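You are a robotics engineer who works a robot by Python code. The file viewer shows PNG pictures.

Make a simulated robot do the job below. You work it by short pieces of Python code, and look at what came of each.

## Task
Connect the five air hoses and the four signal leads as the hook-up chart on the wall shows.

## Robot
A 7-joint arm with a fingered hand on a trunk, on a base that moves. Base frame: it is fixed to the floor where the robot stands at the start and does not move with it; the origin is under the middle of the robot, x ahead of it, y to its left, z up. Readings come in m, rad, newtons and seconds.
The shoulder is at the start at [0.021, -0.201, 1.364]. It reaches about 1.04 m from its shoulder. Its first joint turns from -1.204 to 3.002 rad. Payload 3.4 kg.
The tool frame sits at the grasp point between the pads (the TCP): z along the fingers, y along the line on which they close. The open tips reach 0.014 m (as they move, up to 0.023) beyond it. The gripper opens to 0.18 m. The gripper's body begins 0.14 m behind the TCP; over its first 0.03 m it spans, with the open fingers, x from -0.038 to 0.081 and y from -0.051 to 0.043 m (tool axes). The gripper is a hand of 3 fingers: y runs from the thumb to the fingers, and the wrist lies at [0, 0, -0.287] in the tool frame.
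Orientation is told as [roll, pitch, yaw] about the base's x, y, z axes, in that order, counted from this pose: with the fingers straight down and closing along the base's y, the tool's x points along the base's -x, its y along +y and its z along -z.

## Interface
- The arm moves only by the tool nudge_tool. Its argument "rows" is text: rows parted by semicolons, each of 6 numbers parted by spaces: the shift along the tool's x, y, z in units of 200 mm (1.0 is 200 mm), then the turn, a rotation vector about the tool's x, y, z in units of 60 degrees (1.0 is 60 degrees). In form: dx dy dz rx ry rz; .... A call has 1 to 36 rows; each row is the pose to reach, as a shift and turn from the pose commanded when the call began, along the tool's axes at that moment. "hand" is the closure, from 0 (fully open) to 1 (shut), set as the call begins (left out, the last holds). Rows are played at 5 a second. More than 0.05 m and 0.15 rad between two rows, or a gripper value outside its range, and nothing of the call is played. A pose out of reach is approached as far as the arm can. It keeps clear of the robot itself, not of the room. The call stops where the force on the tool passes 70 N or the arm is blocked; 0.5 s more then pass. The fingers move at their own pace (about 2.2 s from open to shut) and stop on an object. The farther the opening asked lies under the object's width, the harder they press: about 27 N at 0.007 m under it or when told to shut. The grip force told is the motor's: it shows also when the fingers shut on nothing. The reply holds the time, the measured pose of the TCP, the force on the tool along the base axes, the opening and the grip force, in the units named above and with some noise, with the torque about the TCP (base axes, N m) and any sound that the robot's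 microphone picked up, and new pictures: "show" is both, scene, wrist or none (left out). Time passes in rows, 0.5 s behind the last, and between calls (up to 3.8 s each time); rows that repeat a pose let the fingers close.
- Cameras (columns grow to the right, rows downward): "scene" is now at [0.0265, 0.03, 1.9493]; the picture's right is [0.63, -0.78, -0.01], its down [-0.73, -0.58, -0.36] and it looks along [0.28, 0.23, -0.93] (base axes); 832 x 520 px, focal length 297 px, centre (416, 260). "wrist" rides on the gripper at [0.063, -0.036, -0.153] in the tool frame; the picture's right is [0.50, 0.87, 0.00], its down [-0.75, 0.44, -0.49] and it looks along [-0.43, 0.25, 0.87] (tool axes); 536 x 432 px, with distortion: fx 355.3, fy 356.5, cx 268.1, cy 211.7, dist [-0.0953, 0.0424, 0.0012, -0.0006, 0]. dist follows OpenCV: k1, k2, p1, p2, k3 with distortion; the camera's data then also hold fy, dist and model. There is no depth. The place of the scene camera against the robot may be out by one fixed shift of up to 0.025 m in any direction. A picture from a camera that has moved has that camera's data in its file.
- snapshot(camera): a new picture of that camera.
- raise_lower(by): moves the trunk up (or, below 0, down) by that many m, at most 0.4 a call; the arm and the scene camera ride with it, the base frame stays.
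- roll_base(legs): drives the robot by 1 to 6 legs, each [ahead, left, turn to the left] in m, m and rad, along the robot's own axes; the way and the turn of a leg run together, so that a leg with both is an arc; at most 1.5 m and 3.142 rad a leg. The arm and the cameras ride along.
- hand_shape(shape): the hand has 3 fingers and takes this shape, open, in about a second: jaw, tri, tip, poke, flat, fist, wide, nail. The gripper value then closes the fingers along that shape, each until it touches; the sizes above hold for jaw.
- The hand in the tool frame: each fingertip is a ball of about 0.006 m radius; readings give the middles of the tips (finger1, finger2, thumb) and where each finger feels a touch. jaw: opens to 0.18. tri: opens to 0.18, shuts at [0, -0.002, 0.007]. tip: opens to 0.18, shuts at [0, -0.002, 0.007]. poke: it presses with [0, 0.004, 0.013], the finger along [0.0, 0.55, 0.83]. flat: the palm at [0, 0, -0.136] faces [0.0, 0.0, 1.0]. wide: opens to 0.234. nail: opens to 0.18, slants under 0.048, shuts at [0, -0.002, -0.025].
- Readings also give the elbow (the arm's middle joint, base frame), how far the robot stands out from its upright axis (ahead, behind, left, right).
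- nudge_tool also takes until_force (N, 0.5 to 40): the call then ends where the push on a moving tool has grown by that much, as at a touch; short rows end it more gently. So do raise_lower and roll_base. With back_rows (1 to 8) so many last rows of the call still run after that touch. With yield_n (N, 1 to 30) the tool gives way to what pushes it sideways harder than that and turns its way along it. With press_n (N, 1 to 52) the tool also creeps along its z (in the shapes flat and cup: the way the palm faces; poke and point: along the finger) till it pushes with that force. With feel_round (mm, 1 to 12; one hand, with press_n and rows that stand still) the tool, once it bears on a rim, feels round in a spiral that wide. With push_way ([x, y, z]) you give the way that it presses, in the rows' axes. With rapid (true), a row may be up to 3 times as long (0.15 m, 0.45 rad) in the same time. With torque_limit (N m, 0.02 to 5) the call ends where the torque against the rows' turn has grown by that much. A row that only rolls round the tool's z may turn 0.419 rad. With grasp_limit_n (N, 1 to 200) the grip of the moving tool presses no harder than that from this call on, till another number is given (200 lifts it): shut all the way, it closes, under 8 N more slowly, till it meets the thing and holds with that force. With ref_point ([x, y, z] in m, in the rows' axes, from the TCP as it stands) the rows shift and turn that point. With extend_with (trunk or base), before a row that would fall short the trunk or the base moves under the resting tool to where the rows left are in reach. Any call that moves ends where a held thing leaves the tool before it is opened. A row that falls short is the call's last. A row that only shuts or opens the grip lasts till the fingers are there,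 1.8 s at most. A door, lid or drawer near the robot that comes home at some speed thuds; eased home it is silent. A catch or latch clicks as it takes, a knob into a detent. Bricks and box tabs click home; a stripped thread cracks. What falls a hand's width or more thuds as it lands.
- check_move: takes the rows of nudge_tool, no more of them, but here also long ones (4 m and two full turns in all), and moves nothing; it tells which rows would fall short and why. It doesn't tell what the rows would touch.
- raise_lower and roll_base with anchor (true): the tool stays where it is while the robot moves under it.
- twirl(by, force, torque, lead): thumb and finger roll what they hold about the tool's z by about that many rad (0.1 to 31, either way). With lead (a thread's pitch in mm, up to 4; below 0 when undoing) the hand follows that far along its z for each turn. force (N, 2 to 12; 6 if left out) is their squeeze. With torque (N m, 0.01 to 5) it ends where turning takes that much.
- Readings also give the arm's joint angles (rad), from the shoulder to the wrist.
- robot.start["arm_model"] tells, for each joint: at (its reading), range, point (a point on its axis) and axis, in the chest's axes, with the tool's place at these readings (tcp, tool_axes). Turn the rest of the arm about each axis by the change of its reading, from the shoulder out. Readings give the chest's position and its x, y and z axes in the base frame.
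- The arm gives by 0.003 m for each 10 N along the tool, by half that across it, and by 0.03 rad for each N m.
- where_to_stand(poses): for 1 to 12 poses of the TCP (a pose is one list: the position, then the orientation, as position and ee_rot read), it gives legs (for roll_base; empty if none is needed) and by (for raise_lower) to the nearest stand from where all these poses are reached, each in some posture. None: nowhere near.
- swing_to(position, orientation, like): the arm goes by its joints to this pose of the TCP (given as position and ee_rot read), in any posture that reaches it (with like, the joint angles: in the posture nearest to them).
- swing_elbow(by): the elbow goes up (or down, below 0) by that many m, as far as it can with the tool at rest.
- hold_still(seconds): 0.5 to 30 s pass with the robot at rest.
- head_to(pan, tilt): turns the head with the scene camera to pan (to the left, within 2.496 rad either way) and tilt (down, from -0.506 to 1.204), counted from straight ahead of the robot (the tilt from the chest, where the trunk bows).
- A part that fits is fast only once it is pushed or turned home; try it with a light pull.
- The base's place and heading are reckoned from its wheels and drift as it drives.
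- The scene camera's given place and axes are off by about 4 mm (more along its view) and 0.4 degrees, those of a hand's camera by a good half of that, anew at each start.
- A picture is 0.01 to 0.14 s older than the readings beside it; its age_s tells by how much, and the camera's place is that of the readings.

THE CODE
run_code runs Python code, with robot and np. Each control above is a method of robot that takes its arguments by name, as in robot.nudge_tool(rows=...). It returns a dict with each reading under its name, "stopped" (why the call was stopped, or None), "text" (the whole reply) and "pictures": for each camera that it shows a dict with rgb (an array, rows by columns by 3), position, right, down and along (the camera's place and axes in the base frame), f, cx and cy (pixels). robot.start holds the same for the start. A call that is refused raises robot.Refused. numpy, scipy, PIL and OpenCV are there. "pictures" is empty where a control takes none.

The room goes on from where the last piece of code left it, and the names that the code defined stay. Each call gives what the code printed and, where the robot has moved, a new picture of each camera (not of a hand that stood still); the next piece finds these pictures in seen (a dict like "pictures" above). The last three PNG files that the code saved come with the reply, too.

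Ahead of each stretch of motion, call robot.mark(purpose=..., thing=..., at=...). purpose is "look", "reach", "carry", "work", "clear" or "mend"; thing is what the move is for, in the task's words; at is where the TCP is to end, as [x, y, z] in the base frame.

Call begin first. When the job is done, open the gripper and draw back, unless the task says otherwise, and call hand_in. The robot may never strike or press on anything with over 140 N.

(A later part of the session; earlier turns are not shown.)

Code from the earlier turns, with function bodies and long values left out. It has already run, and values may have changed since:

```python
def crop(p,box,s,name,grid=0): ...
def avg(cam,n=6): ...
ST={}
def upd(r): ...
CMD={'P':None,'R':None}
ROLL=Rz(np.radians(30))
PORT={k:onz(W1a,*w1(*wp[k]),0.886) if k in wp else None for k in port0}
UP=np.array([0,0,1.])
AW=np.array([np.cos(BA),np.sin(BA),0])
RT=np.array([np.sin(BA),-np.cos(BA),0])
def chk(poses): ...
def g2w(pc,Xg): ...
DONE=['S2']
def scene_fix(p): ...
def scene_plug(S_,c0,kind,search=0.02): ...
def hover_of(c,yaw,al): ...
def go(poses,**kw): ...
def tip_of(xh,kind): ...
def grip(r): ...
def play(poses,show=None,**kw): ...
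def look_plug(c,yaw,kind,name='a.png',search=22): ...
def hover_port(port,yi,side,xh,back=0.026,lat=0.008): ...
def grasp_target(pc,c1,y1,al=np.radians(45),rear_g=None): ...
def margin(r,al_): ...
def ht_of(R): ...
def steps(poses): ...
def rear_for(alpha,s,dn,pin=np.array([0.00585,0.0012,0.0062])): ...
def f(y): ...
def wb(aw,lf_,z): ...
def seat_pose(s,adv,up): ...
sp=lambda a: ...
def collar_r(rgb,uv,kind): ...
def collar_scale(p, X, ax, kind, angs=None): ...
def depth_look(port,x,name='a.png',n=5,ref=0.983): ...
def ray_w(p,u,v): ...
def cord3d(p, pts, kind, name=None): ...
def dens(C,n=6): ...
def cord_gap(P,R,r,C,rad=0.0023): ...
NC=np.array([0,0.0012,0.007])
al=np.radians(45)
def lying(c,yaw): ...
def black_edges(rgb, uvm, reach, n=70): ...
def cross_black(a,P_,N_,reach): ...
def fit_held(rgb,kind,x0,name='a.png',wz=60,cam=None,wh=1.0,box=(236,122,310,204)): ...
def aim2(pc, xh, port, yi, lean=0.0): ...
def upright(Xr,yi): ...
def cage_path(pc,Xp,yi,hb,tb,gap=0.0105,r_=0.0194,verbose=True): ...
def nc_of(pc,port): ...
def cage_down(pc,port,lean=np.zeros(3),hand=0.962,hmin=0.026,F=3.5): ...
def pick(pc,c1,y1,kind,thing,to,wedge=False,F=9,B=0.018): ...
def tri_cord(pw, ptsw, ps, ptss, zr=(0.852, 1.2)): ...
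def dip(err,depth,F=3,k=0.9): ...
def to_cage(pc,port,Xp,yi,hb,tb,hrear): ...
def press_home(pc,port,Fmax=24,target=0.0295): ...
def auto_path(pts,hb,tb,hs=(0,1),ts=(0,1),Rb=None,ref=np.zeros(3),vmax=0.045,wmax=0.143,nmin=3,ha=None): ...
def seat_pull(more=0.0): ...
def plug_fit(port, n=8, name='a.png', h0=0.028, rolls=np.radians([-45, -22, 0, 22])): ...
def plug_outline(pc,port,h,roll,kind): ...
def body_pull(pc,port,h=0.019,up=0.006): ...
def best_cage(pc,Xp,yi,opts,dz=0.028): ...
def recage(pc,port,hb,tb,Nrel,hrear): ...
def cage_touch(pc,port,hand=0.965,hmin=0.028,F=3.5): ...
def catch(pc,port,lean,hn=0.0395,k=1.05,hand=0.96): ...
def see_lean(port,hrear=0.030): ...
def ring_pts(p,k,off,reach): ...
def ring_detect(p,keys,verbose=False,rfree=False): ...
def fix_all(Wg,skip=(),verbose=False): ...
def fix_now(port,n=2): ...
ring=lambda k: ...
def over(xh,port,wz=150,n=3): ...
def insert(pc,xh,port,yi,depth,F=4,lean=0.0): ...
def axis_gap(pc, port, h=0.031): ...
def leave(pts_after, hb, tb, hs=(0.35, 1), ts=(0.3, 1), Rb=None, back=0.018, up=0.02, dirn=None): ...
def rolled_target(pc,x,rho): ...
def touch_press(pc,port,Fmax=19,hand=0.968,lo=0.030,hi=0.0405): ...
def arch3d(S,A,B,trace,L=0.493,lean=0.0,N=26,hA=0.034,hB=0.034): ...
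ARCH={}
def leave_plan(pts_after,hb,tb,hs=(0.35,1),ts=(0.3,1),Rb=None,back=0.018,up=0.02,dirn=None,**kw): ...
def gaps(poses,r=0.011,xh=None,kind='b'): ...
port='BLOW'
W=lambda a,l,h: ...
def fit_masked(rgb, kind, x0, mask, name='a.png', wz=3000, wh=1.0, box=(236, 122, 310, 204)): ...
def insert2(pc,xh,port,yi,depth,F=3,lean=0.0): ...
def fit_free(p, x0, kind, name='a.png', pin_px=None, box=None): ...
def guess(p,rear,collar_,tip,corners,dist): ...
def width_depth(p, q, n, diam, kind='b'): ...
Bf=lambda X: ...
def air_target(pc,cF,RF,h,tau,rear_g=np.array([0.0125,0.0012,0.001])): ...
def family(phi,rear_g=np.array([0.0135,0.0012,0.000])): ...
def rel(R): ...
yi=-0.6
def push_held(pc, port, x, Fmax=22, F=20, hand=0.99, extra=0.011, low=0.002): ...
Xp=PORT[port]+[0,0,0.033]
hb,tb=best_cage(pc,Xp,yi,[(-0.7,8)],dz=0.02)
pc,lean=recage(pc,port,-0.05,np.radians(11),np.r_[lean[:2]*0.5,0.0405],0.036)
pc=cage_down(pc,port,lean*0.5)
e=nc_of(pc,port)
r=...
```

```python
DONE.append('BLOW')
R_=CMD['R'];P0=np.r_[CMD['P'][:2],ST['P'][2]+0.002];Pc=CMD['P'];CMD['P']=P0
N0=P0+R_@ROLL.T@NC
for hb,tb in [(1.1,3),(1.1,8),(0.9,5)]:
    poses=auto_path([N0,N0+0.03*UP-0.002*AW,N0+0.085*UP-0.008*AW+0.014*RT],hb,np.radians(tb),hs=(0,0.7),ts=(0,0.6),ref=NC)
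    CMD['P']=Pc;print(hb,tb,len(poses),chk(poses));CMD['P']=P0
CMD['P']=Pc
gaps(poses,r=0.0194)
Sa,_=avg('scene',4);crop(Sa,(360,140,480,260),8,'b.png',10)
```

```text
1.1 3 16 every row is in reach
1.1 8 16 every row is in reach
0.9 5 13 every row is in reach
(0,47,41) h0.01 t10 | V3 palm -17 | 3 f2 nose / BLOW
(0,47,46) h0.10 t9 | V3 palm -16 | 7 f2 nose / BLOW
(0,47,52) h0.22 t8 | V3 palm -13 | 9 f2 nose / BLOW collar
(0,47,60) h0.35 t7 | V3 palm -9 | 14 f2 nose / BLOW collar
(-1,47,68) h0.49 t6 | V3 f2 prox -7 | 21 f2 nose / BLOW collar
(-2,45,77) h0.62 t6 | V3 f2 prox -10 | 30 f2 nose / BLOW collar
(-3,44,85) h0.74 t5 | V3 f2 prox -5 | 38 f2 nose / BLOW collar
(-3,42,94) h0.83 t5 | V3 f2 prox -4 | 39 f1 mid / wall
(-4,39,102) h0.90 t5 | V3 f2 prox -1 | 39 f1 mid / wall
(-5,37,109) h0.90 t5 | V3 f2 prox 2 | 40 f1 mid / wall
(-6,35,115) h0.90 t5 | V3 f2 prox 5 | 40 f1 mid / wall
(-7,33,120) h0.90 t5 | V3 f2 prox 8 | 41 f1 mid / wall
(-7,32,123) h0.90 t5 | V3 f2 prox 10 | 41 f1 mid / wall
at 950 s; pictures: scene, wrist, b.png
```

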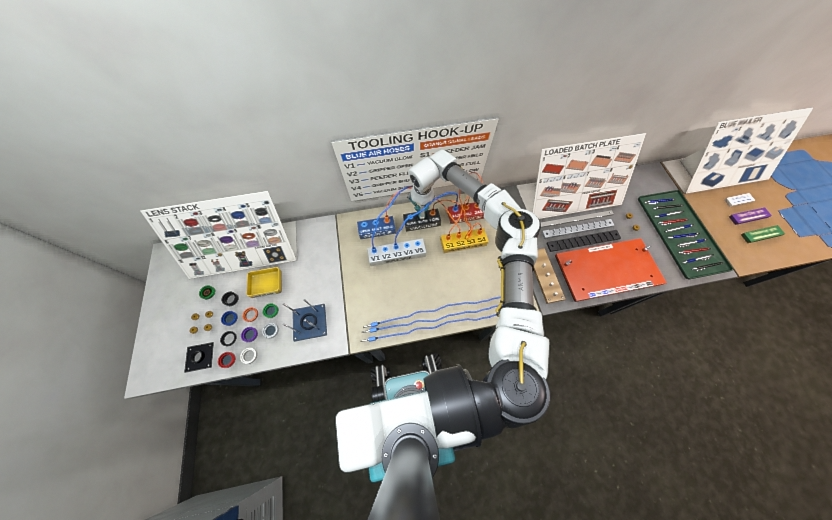

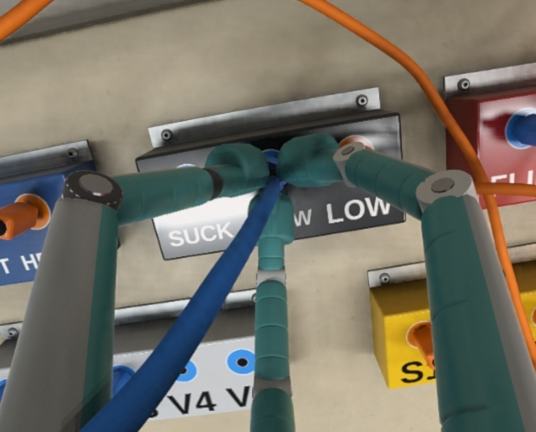

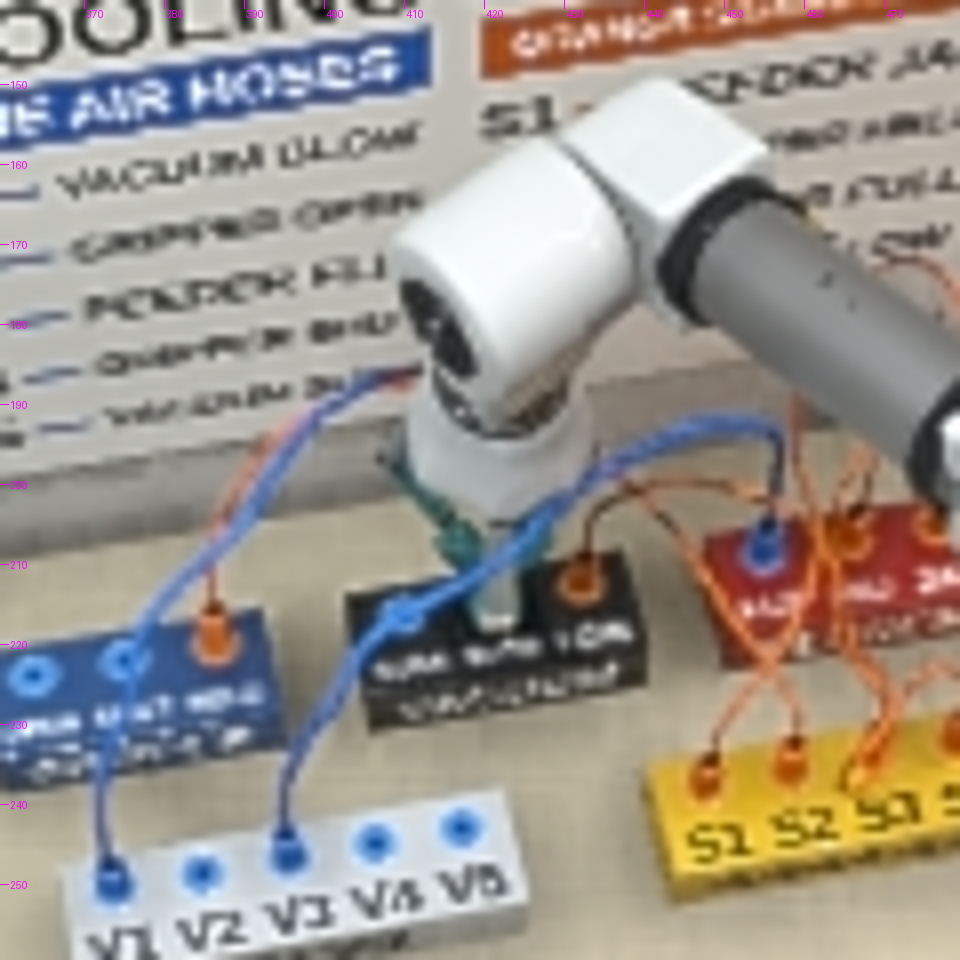

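```python
robot.mark(purpose='clear',thing='plug in BLOW',at=(P0+0.085*UP).tolist())
r=play([(P0,R_)]);
poses=[(P0,R_)]+auto_path([N0,N0+0.022*UP-0.001*AW,N0+0.08*UP-0.008*AW+0.014*RT],1.1,np.radians(4),hs=(0,0.6),ts=(0,0.6),ref=NC)
r=play(poses[:1],hand=0.86,grasp_limit_n=9)
r=go(poses[1:],until_force=4);grip(r);print(Bf(ST['P']),ht_of(ST['R']))
Sa,_=avg('scene',4);crop(Sa,(360,140,480,260),8,'b.png',10)
```

```text
grip [0.4, 0.1, 0.1] 0.0266 0.0 tips [[9.7, 16.7, 7.1], [-18.8, 0.6, 7.2], [9.2, -16.4, 7.3]] touch [] None None
[ -9.  32. 119.] (-3.065164884913158, 0.43982069684074)
at 956 s; pictures: scene, wrist, b.png
```

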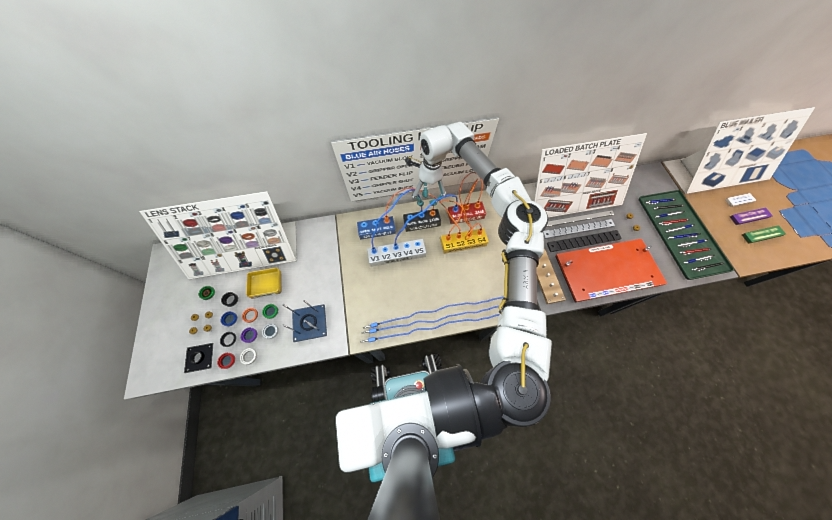

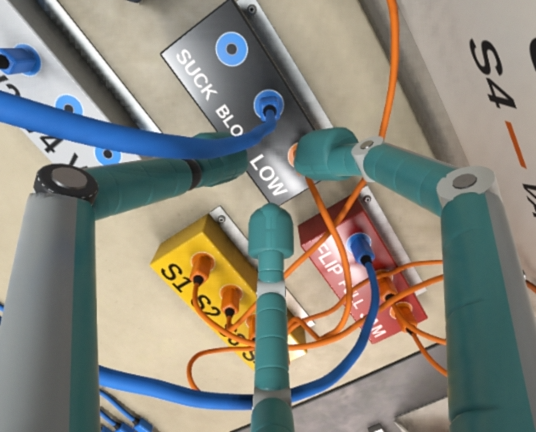

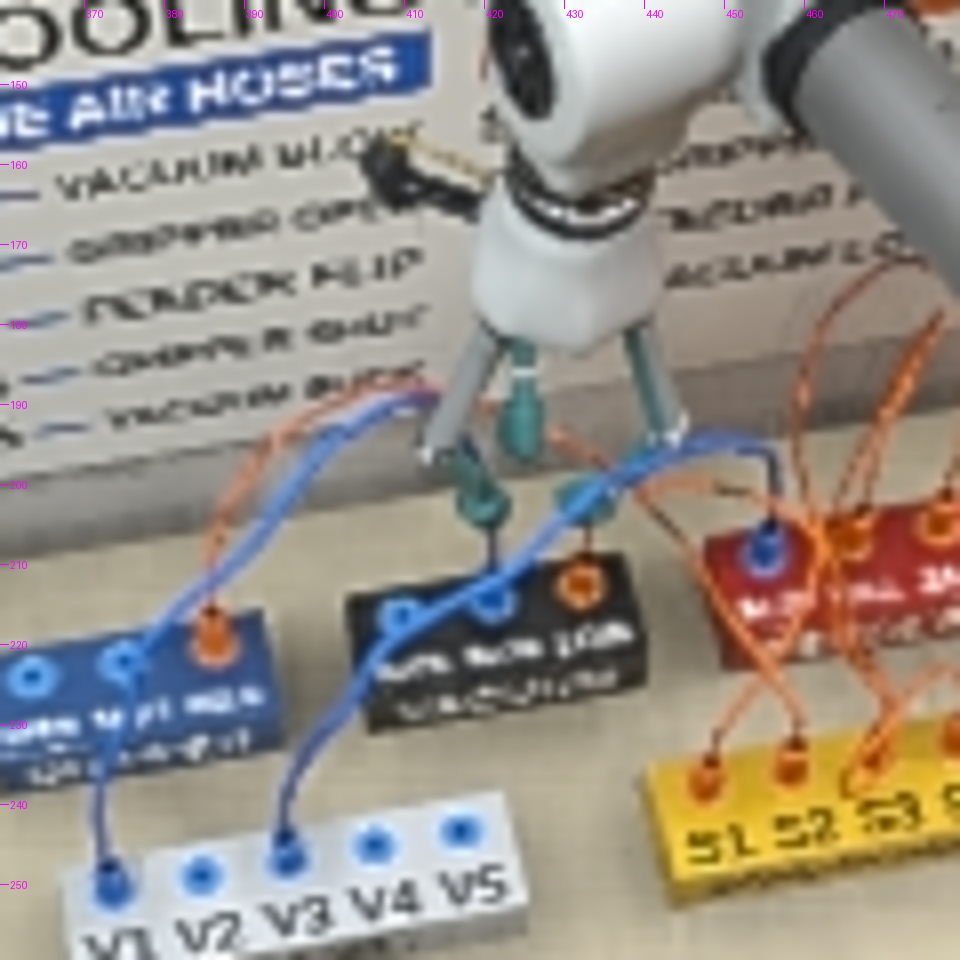

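```python
import types,builtins,dis
def globs(code):
    s={i.argval for i in dis.get_instructions(code) if i.opname=='LOAD_GLOBAL'}
    for c_ in code.co_consts:
        if isinstance(c_,types.CodeType): s|=globs(c_)
    return s
use={}
for k_,f_ in list(globals().items()):
    if isinstance(f_,types.FunctionType) and f_.__globals__ is globals():
        for g_ in globs(f_.__code__):
            v_=globals().get(g_)
            if g_ in globals() and not isinstance(v_,(types.FunctionType,types.ModuleType,type)): use.setdefault(g_,[]).append(k_)
for k_,v_ in use.items(): print(k_,type(globals()[k_]).__name__,v_[:6])
```

```text
robot Robot ['avg', 'play', 'chk', 'press', 'press_home', 'seat_pull']
R0 ndarray ['Rof', 'eof']
TCP0 ndarray ['fk']
PT ndarray ['fk']
TA0 ndarray ['fk']
q_at ndarray ['fk']
AX ndarray ['fk']
HALF ndarray ['ik']
MID ndarray ['ik']
RNG ndarray ['ik']
ST dict ['upd', 'play', 'play_line', 'touch_down', 'come_in', 'lower_in']
LOG list ['upd', 'mean_pose']
rt ndarray ['sp']
CMD dict ['play', 'chk', 'play_line', 'press', 'look_plug', 'grasp_target']
ROLL ndarray ['PICK', 'INS', 'grasp_pose', 'ins_R', 'ins_pose', 'grasp_target']
FIB ndarray ['boxpts']
views list ['mod']
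PW float ['fit_table', 'fit_hand', 'fit_table2']
BOX ndarray ['fit_table', 'fit_hand', 'fit_port', 'show_model', 'stand_model', 'fit_table2']
ZT float ['fit_table', 'grasp_pose', 'scene_plug', 'fit_table2', 'f', 'fit_rolled']
PINCH_G ndarray ['grasp_pose']
CAMT dict ['camat']
TH ndarray ['circ', 'find_rear', 'stand_look', 'collar_r', 'to_cage', 'recage']
CAMG dict ['fit_hand', 'g2w', 'look_port', 'show_model', 'refit_held', 'collar']
PIN dict ['fit_hand', 'tip_of', 'hover_port', 'lower_in', 'fit_free', 'guess']
PL float ['fit_hand', 'fit_port', 'grasp_target', 'tip_of', 'show_model', 'stand_model']
PORT dict ['detect', 'cam_fix', 'fit_port', 'scene_fix', 'hover_port', 'look_port']
KIND dict ['detect', 'scene_fix', 'hover_port', 'look_port', 'aim', 'over_hole']
GROUPS list ['layout']
VIEWS list ['bundle']
LX ndarray ['bundle']
EXT ndarray ['bundle', 'look_plug', '_cam_fix0', 'nomcam']
UP ndarray ['ins_R', 'press', 'hover_of', 'touch_down', 'shut', 'hover_port']
CG ndarray ['g2w', 'hand_off']
DONE list ['scene_fix', 'look_plug', 'look_port', 'check_over', 'stand_look', 'clearance']
SO1 ndarray ['scene_fix']
REAR_G ndarray ['grasp_target', 'peek']
pc dict ['ring']
RR float ['ring', 'ring_detect']
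CONE ndarray ['fit_table2', 'fit_rolled', 'fit_free']
XH0 ndarray ['lift_look', 'lift2']
PIV ndarray ['tip_up', 'seat_pose']
RT ndarray ['bf', 'clearance', 'wb']
AW ndarray ['bf', 'clearance', 'wb', 'arch3d']
O0 ndarray ['bf', 'clearance', 'wb']
BLK list ['clearance']
ZM float ['fit_free', 'W', 'Bf']
Q0 ndarray ['seat_pose']
R0_ ndarray ['seat_pose']
dd ndarray ['seat_pose']
R1_ ndarray ['seat_pose']
DIA dict ['cord3d']
RH dict ['fit_held', 'fit_masked']
NC ndarray ['cage_path', 'nc_of', 'to_cage', 'recage', 'see_lean']
port str ['seat_pull']
ARCH dict ['gaps']
rear ndarray ['family']
G ndarray ['family']
Sw ndarray ['family']
SUP ndarray ['family']
RF ndarray ['rel']
at 956 s; pictures: none, as the robot has not moved
```

```python
R0=np.diag([-1.,1,-1]);upd(ST['r']);print(ht_of(ST['R']),ht_of(CMD['R']))
Sa,_=avg('scene',6);Sf=scene_fix(Sa);print(Sf.get('n'))
crop(Sa,(350,305,400,350),16,'a.png',5)
for c0 in [(0.410,0.432),(0.378,0.430),(0.346,0.434),(0.471,-0.106),(0.439,-0.101),(0.407,-0.097)]:
    print(scene_plug(Sf,np.array(c0),'b',0.012))
```

```text
(1.0991884447204054, 0.06462361613120621) (1.0999999999999999, 0.06981317007977332)
6
(array([0.3984, 0.4254, 0.857 ]), np.float64(0.23122600995813106), array([0.012 , 0.0204]))
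(array([0.379 , 0.4297, 0.857 ]), np.float64(0.1642732634353305), array([0.0123, 0.0208]))
(array([0.347 , 0.4341, 0.857 ]), np.float64(0.11155611280269577), array([0.0108, 0.0213]))
(array([ 0.4641, -0.1239,  0.857 ]), np.float64(1.2216548165058039), array([0.03  , 0.0669]))
(array([ 0.437, -0.108,  0.857]), np.float64(0.5812020418817512), array([0.034 , 0.0797]))
(array([ 0.4044, -0.097 ,  0.857 ]), np.float64(0.6896163257925764), array([0.065 , 0.0686]))
at 956 s; pictures: a.png
```

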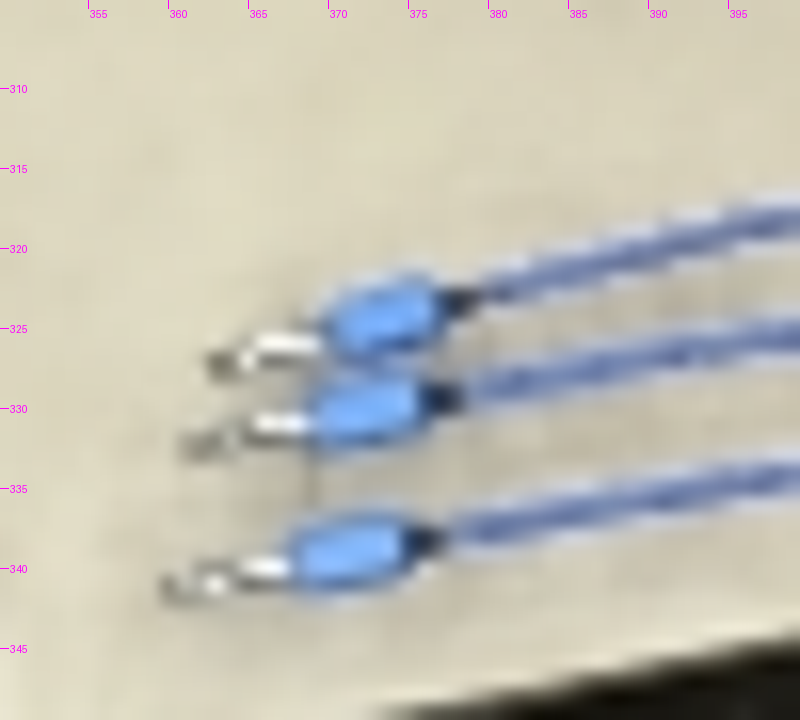

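```python
c=np.array([0.4725,-0.1065,0.857]);yaw=-1.45
Pe,Re,Pk=hover_of(c,yaw,al);hb,tb=ht_of(Re);P0=CMD['P'].copy();print(Bf(Pe),hb)
poses=auto_path([P0,W(-18,22,205),W(-75,0,255),W(-200,-50,235),W(-330,-160,125),Pe],hb,tb,hs=(0.3,0.9),ts=(0.45,1),Rb=Re)
print(len(poses),chk(poses));gaps(poses[::2],r=0.0194)
```

```text
[-400. -211.   13.] 1.6915926535897934
20 every row is in reach
(-7,31,133) h1.10 t4 | V3 f2 mid -2 | 37 f1 mid / wall
(-9,26,178) h1.10 t4 | V3 f2 thimble -4 | 40 f1 mid / wall
(-38,13,232) h1.10 t4 | V3 th nose 21 | 68 f1 mid / wall
(-103,-9,260) h1.12 t4 | V3 f1 thimble 66 | 134 f1 mid / wall
(-180,-40,243) h1.21 t4 | V3 f1 thimble 121 | 197 f1 nose / S1 collar
(-248,-83,206) h1.33 t-1 | V3 f1 mid 171 | 181 f1 thimble / S2 collar
(-299,-130,161) h1.46 t-11 | V3 f1 mid 213 | 176 f1 thimble / block
(-339,-168,111) h1.58 t-23 | V3 camera 254 | 165 f1 thimble / block
(-371,-191,62) h1.67 t-34 | V3 wrist 268 | 161 f1 mid / block
(-393,-206,24) h1.69 t-42 | V3 wrist 274 | 160 f1 mid / block
at 956 s; pictures: scene, wrist
```

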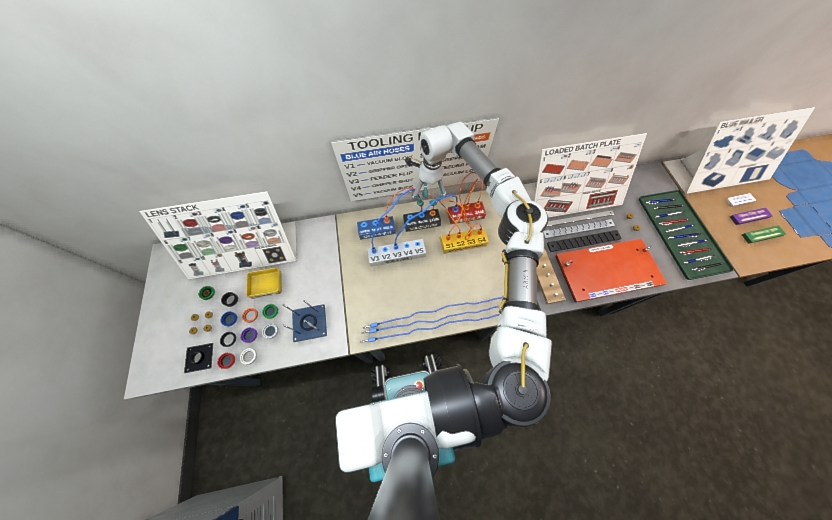

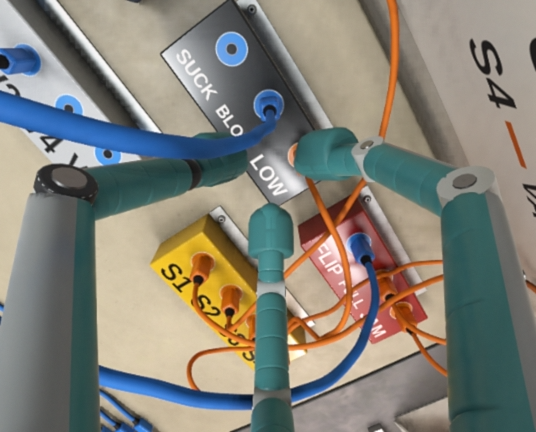

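```python
poses=auto_path([P0,W(-12,25,205),W(-62,4,258),W(-200,-50,235),W(-330,-160,125),Pe],hb,tb,hs=(0.3,0.9),ts=(0.45,1),Rb=Re,vmax=0.038)
robot.mark(purpose='reach',thing='right plug of the third air hose',at=Pk.tolist())
r=go(poses);grip(r)
pc,c1,y1=look_plug(c,yaw,'b',search=14)
```

```text
grip [-0.5, 0.0, 0.5] 0.0266 0.1 tips [[9.7, 16.7, 7.1], [-18.8, 0.6, 7.2], [9.2, -16.4, 7.3]] touch [] None None
plug [ 0.4746 -0.1062  0.8539] -1.461 res 0.12 61 ports []
at 962 s; pictures: scene, wrist, a.png
```

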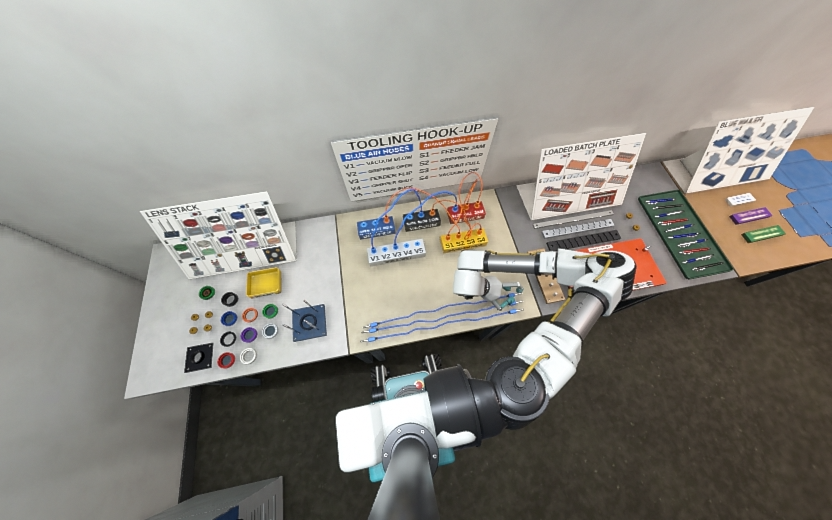

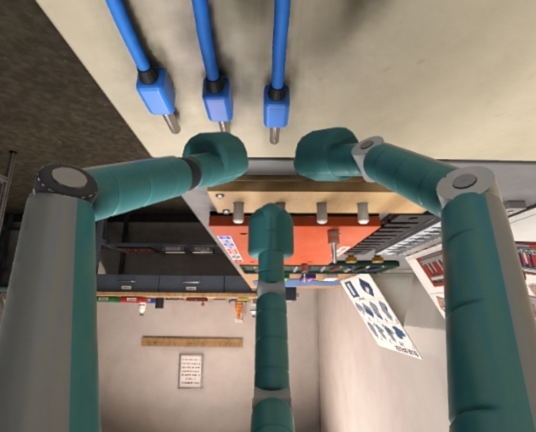

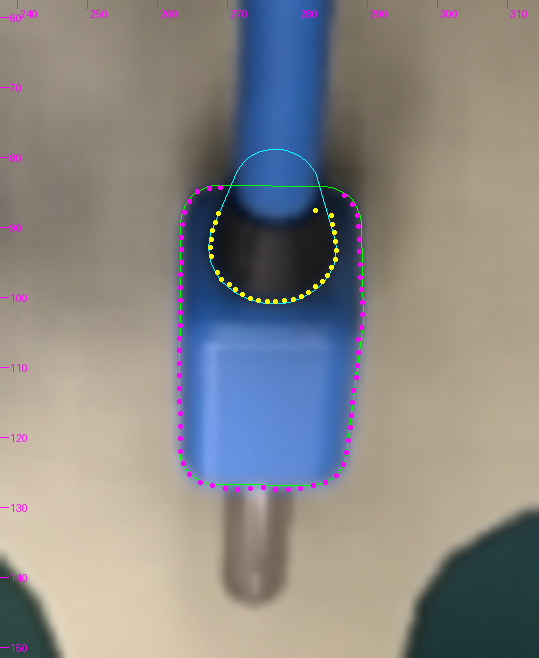

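```python
Sa,_=avg('scene',6);Sclean=scene_fix(Sa);crop(Sa,(350,165,495,270),7,'c.png',10)
robot.mark(purpose='reach',thing='right plug of the third air hose',at=grasp_target(pc,c1,y1)[0].tolist())
xh,d=pick(pc,c1,y1,'b','third air hose','V5',wedge=True,F=12)
```

```text
stop stopped in row 11: of 11 off [-0.0039  0.001  -0.001 ] [[0.018, 0.0061, 0.0147], None, [0.0036, -0.0206, 0.0151]] True
before shut: rear [0.0139 0.0004 0.004 ] [45.2 -0.5  0.2] 0.11 118 30
shift [-0.0006 -0.0017 -0.    ]
grip [-0.7, -0.8, 6.1] 0.0159 12.5 tips [[3.7, 12.3, 6.3], [-8.2, -0.2, 4.8], [6.2, -9.8, 5.9]] touch [[4.6, 7.5, 6.7], [-7.5, 1.9, 11.8], [5.8, -6.3, 6.3]] None None
margin 5.7
grip [-0.8, 0.5, -0.8] 0.0158 8.1 tips [[5.2, 10.4, 6.2], [-6.3, -0.2, 4.4], [7.1, -11.4, 5.4]] touch [[5.5, 6.5, 6.7], [-2.4, -0.6, 8.8], [6.2, -6.3, 6.9]] None None
held [ 0.0134  0.0011 -0.001 ] [37.4 -2.2 -6.3] [-0.0206 -0.0011  0.0434] [np.float64(0.3480873423443711), 28, 28]
margin 5.4
rear [ 0.0137  0.0009 -0.0022] [37.  -1.8 -4.7] tip [-0.02   -0.0008  0.0425] res [0.44, 0.13, 0.17] 29 39 10
at 969 s; pictures: scene, wrist, c.png, b.png, a.png
```

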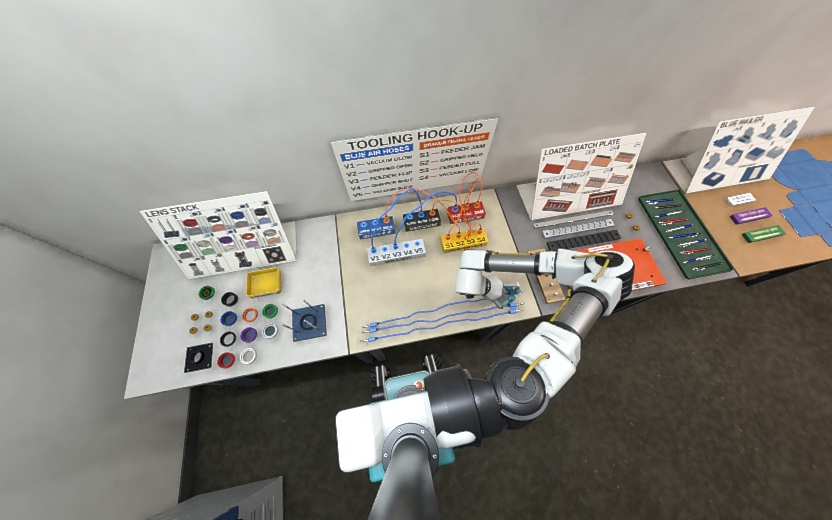

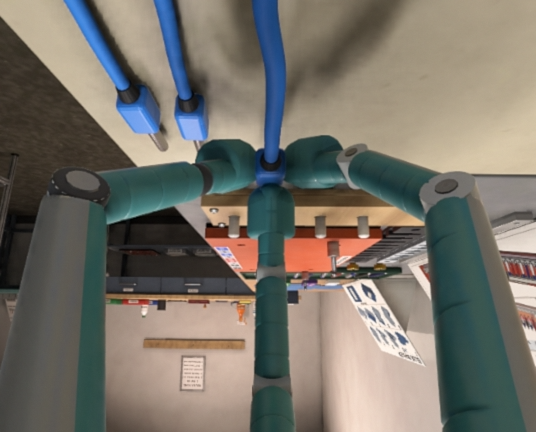

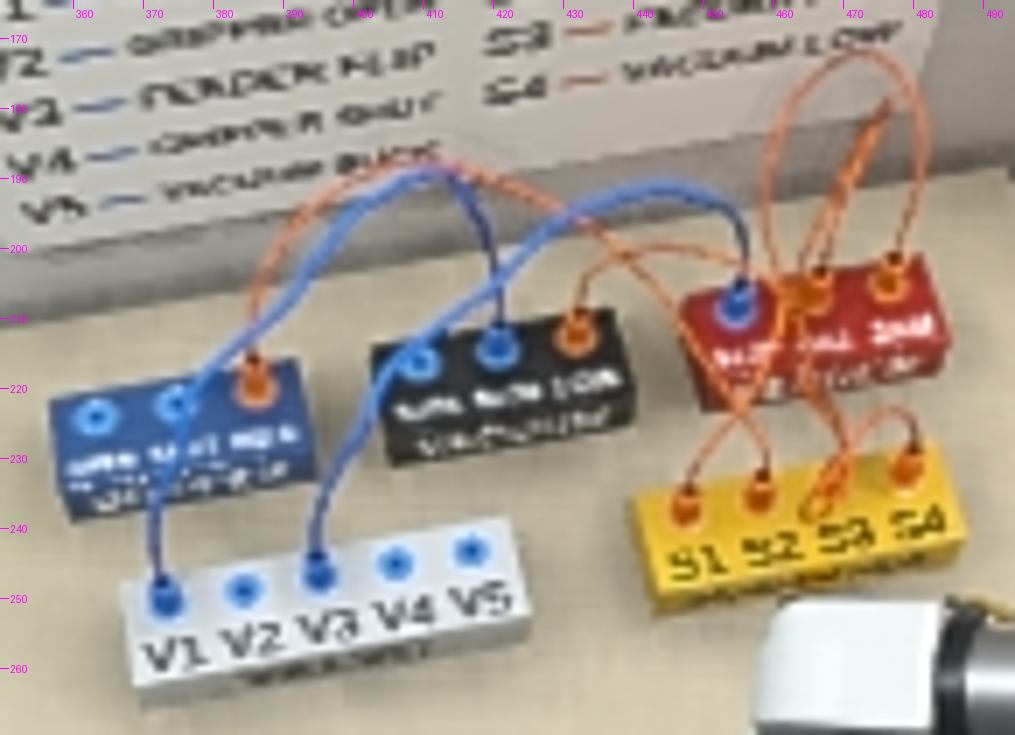

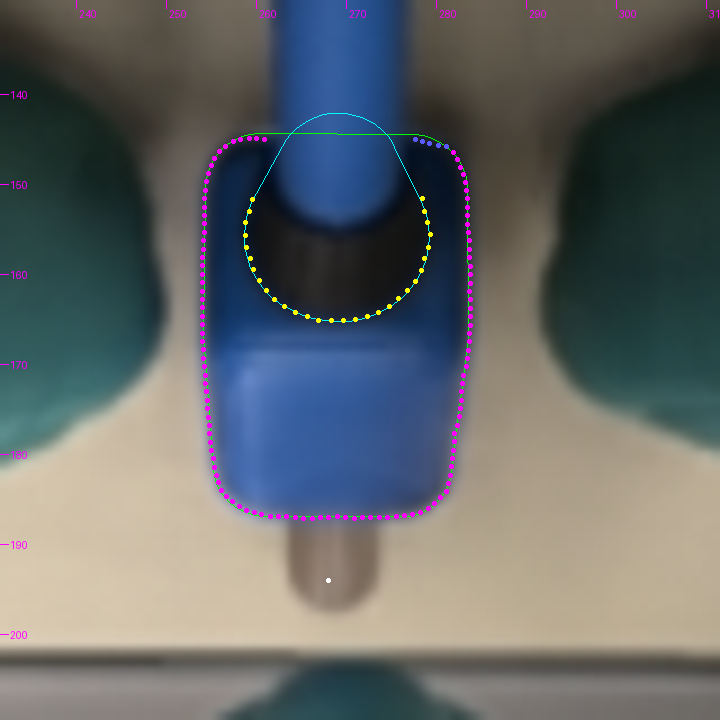

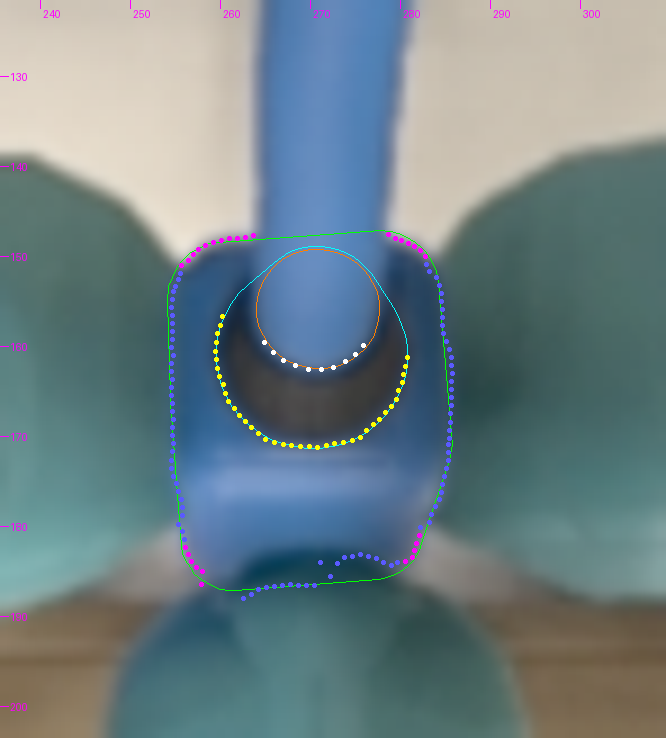

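```python
tr1=[(372.5,243),(371.5,235),(373,227),(376,221),(381,216),(388,209),(393,202),(398,196),(404,191.5),(411,189),(414,190.5),(417.5,196),(419.5,203),(420,209)]
tr3=[(393.7,242),(394.5,235),(398,228),(402,220),(407,214),(413,210),(420,205),(425,199),(431,194.5),(439,192),(446,191.5),(452,194),(454.5,199),(454.5,203)]
trS=[(385,215),(386,206),(390,198),(396,192),(404,188.5),(412,188.5),(421,191),(431,196),(440,203),(448,213),(454,222),(457.5,228),(458,231)]
trJ=[(447.5,233),(450,227),(455,221),(459,213),(459.5,205),(457.5,196),(458.5,186),(462,177),(467,172.5),(472,172),(477,176),(480.5,184),(480,193),(477,200)]
for nm,(a_,b_,tr,ln) in {'V1':('V1','BLOW',tr1,0),'V3':('V3','FLIP',tr3,0),'S2':('HELD','S2',trS,0.9),'S1':('S1','JAM',trJ,0)}.items():
    X,cost=arch3d(Sclean,a_,b_,tr,lean=ln);ARCH[nm]=X;print(nm,round(cost,1),[tuple(Bf(x_).astype(int).tolist()) for x_ in X[2::3]])
port='V5';yi=1.25
Ph,Rh,Pin=hover_port(port,yi,1,xh,back=0.016,lat=0);hb,tb=ht_of(Rh);P0=CMD['P'].copy()
poses=auto_path([P0,[0.515,-0.085,0.945],[0.585,-0.035,0.975],[0.655,0.10,0.975],Ph],hb,tb,hs=(0.3,0.95),ts=(0.0,0.6),Rb=Rh)
print(len(poses),chk(poses));gaps(poses[1::2]+[(Pin+0.015*UP,Rh)],xh=xh)
```

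```text
V1 72.5 [(-125, 261, 71), (-116, 252, 127), (-102, 225, 174), (-79, 181, 200), (-42, 139, 208), (-8, 98, 190), (7, 68, 146), (4, 55, 90), (0, 48, 34)]
V3 41.2 [(-125, 176, 71), (-112, 155, 123), (-96, 121, 165), (-80, 73, 190), (-53, 24, 199), (-32, -24, 179), (-17, -61, 139), (-5, -84, 89), (0, -99, 34)]
S2 49.2 [(14, 187, 68), (36, 156, 110), (33, 112, 145), (3, 74, 174), (-36, 37, 189), (-71, -4, 172), (-97, -34, 132), (-119, -60, 86), (-130, -80, 34)]
S1 60.1 [(-123, -43, 70), (-110, -67, 121), (-85, -73, 170), (-46, -76, 211), (-6, -110, 225), (11, -154, 195), (7, -182, 146), (2, -193, 91), (0, -195, 34)]
23 every row is in reach
(-386,-217,19) h1.68 t-37 | V3 wrist 275 | V1 wrist 329 | S2 f1 mid 208 | S1 f1 mid 227 | 159 f1 mid / block
(-367,-215,42) h1.68 t-25 | V3 wrist 288 | V1 wrist 350 | S2 f1 mid 200 | S1 f1 mid 215 | 158 f1 mid / block
(-339,-206,64) h1.69 t-11 | V3 f1 mid 280 | V1 f1 mid 357 | S2 f1 mid 188 | S1 f1 mid 193 | 149 f1 thimble / block
(-301,-186,78) h1.67 t4 | V3 f1 mid 245 | V1 f1 mid 331 | S2 f1 mid 167 | S1 f1 mid 163 | 125 f1 thimble / block
(-264,-155,85) h1.62 t19 | V3 f1 mid 208 | V1 f1 mid 299 | S2 f1 thimble 134 | S1 f1 mid 129 | 103 f1 thimble / block
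(-234,-116,88) h1.56 t30 | V3 f1 mid 174 | V1 f1 thimble 263 | S2 f1 thimble 93 | S1 f1 mid 95 | 88 f2 thimble / block
(-209,-73,86) h1.48 t37 | V3 f1 mid 142 | V1 f1 thimble 220 | S2 f1 thimble 60 | S1 f1 mid 60 | 71 f1 thimble / S2 collar
(-188,-31,81) h1.40 t37 | V3 f1 mid 113 | V1 f1 thimble 182 | S2 f1 mid 42 | S1 f1 mid 36 | 52 f1 thimble / S1 collar
(-171,4,74) h1.34 t37 | V3 f1 mid 93 | V1 f1 thimble 151 | S2 f1 mid 28 | S1 f1 mid 40 | 45 f2 thimble / S1 collar
(-156,34,68) h1.28 t37 | V3 f1 mid 80 | V1 f1 thimble 130 | S2 f1 mid 28 | S1 f2 mid 50 | 49 f2 thimble / S1
(-146,56,63) h1.25 t37 | V3 f1 mid 68 | V1 f1 mid 114 | S2 f1 prox 35 | S1 f2 mid 52 | 46 f2 thimble / block
(-134,81,30) h1.25 t37 | V3 camera 60 | V1 f1 mid 93 | S2 palm 43 | S1 f2 mid 48 | 10 f2 thimble / block
at 969 s; pictures: scene, wrist
```

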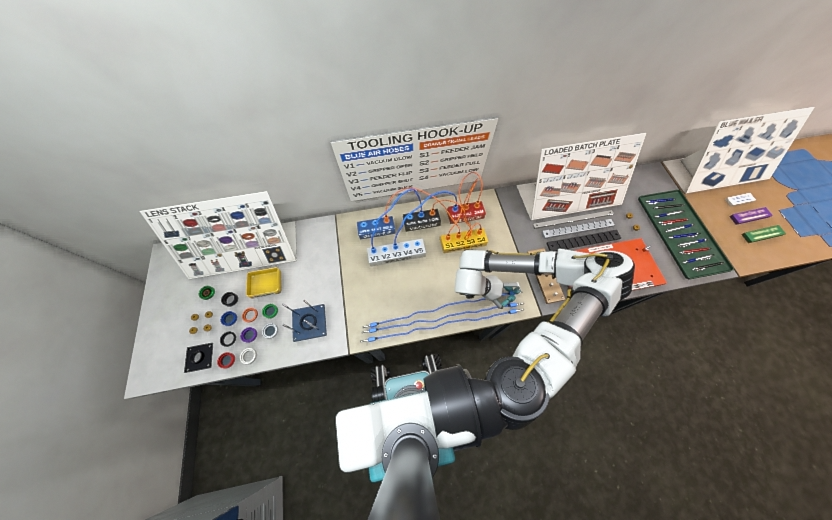

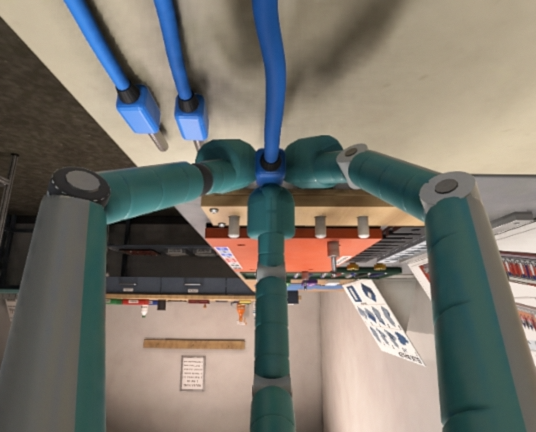

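```python
robot.mark(purpose='carry',thing='third air hose to V5',at=Pin.tolist())
r=go(poses);grip(r)
pc,xh1,err=over(xh,port)
```

```text
grip [-0.5, 0.2, -0.4] 0.0165 8.2 tips [[5.2, 10.4, 6.2], [-8.2, -1.5, 4.5], [7.1, -11.4, 5.4]] touch [[5.5, 7.1, 5.3], [-5.8, -0.4, 10.6], [5.5, -7.3, 5.9]] None None
rear [0.0148 0.0011 0.0018] [45.7 -1.2 -0.6] tip [-0.0253 -0.0001  0.0409] res [0.14, 0.14, 0.06] 30 45 10
['V4', 'SUCK', 'V3', 'S1', 'S2', 'BLOW', 'LOW'] tip [-0.01   -0.0248  0.0125] rear [-0.0075 -0.0164  0.0678]
at 977 s; pictures: scene, wrist, a.png
```

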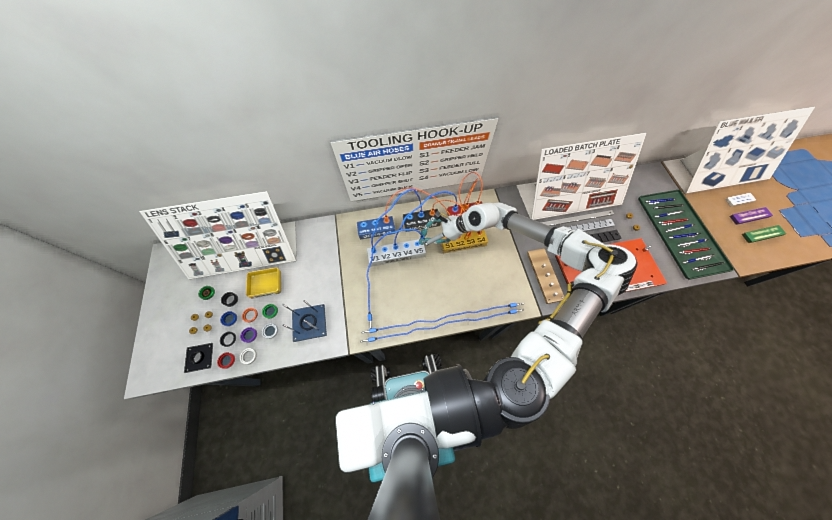

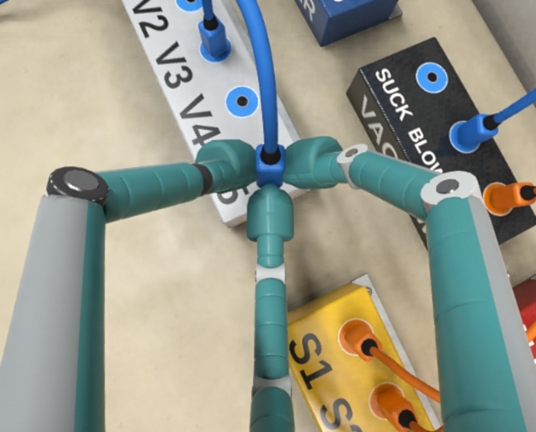

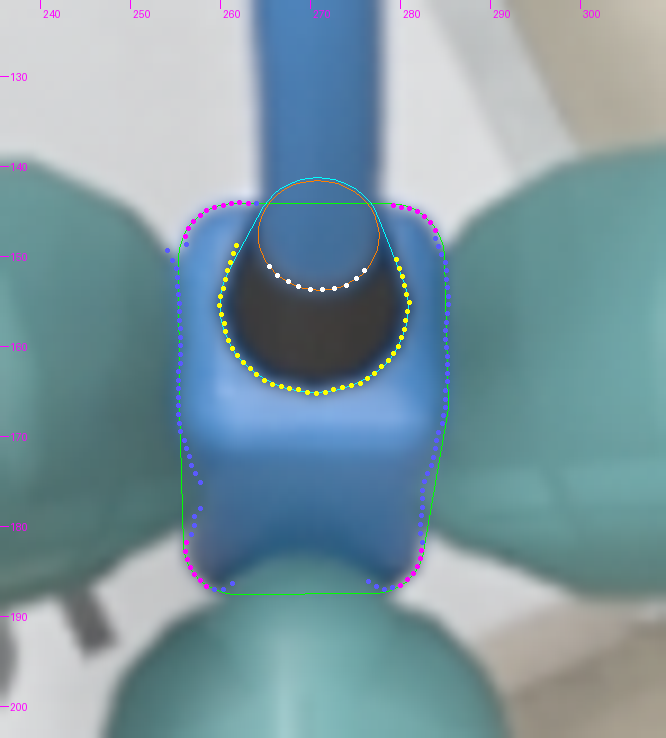

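```python
pc,xh,r=insert(pc,xh1,port,yi,0.020,F=3)
Sa,_=avg('scene',3);crop(Sa,(345,215,465,350),7,'c.png',10)
```

```text
grip [-0.1, 0.2, 0.8] 0.0165 8.3 tips [[5.7, 10.8, 6.3], [-7.2, -0.7, 6.0], [7.1, -11.4, 5.4]] touch [[5.8, 6.8, 6.2], [-7.0, -0.1, 13.2], [5.8, -6.5, 5.3]] None None
rear [0.016  0.0011 0.0036] [50.5 -1.2 -2.8] tip [-0.0272 -0.0001  0.0392] res [0.3, 0.15, 0.21] 21 46 10
['V2', 'SUCK', 'V4', 'S1', 'BLOW', 'LOW'] collar [0.  2.1] err [0.0008 0.0033 0.0044]
grip [0.3, 0.1, 0.8] 0.0166 10.5 tips [[5.7, 10.8, 6.3], [-5.7, 0.5, 5.0], [7.1, -11.4, 5.4]] touch [[5.1, 6.3, 6.6], [-5.6, -0.8, 12.2], [7.3, -7.4, 6.6]] stopped in row 6: the force on the tool changed by as much as was asked; the commanded pose now lies on the row's line, as far along as the tool got None
depth 0.0052 lat [-0.001  -0.0007]
collar [-0.1 -5. ]
[0.0141 0.0011 0.0011] [41.9 -1.2 -0.6] tip [ 0.0008  0.0001 -0.0025]
at 990 s; pictures: scene, wrist, a.png, b.png, c.png
```

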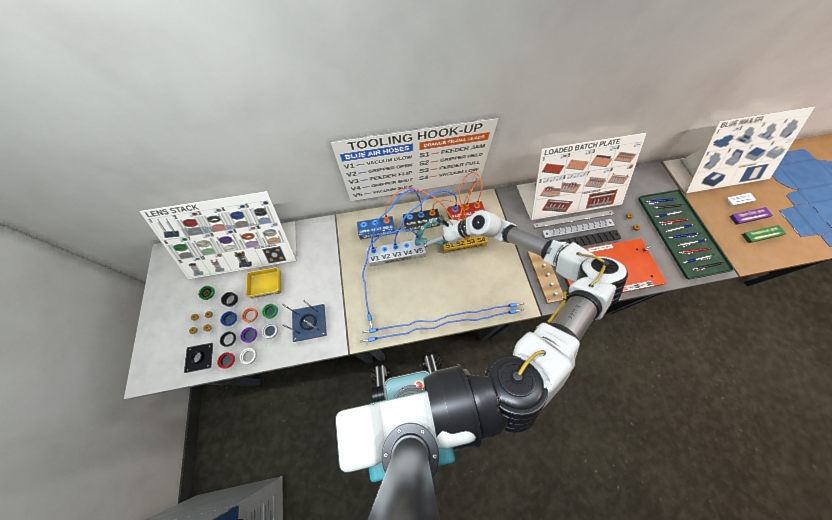

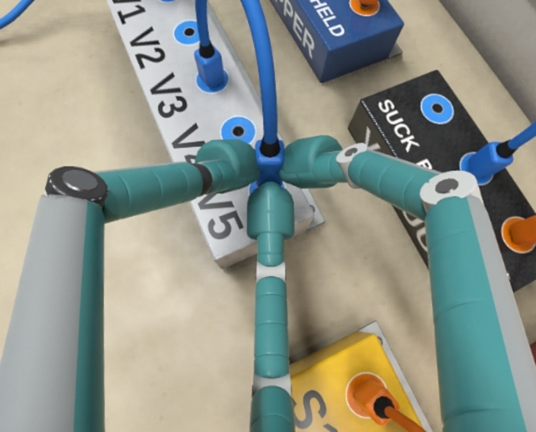

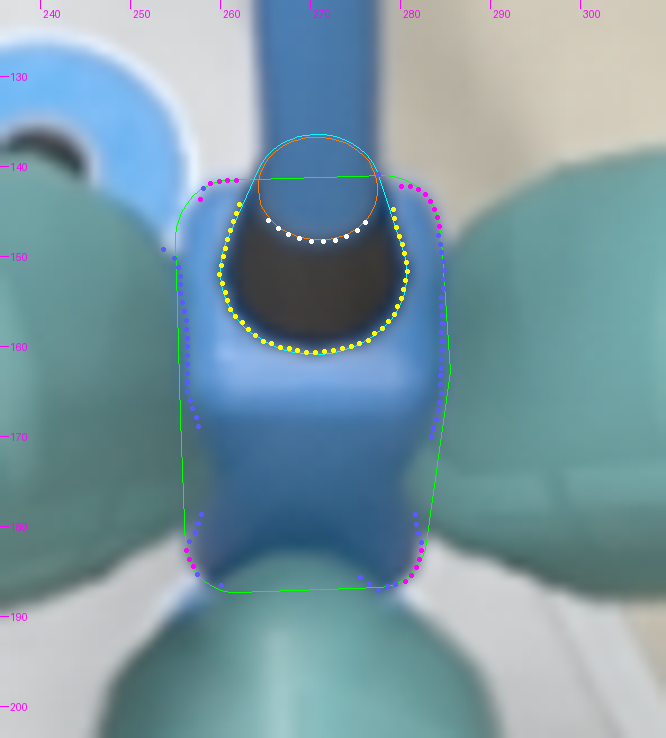

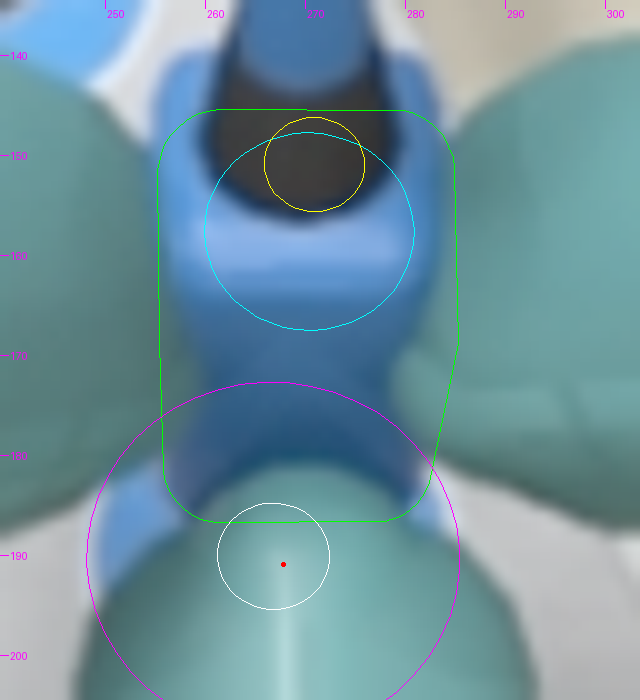

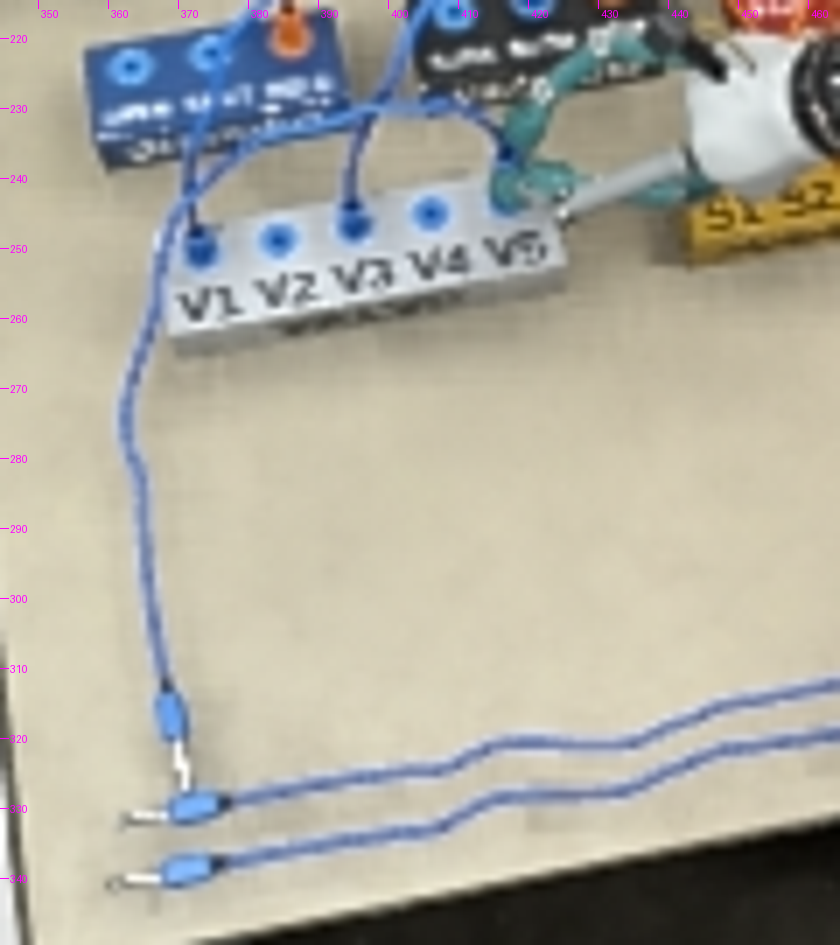

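```python
Wa,_=avg('wrist',4)
x=fit_masked(Wa['rgb'],'b',np.r_[0.0185,0.0008,0.003,np.radians([56,-1,-1]),0.0048],lambda Q:(Q[:,1]>181)&(np.abs(Q[:,0]-269)>12),wz=150)
pc,o=fix_all(Wa,[port]);print(list(o),'tip',g2w(pc,tip_of(x,'b'))-PORT[port],'rear',g2w(pc,x[:3])-PORT[port],margin(ST['r'],x[3]),ht_of(CMD['R']))
```

```text
rear [0.0166 0.0007 0.0065] [54.6 -0.9 -2.2] tip [-0.029  -0.0002  0.039 ] res [0.22, 0.23, 0.15] 20 47 11
['V2', 'V4', 'SUCK', 'V3', 'S1', 'BLOW', 'LOW'] tip [-0.0014 -0.0062 -0.004 ] rear [0.001  0.0023 0.0513] 2.3 (1.2553204945029632, 0.8025186079159807)
at 990 s; pictures: a.png
```

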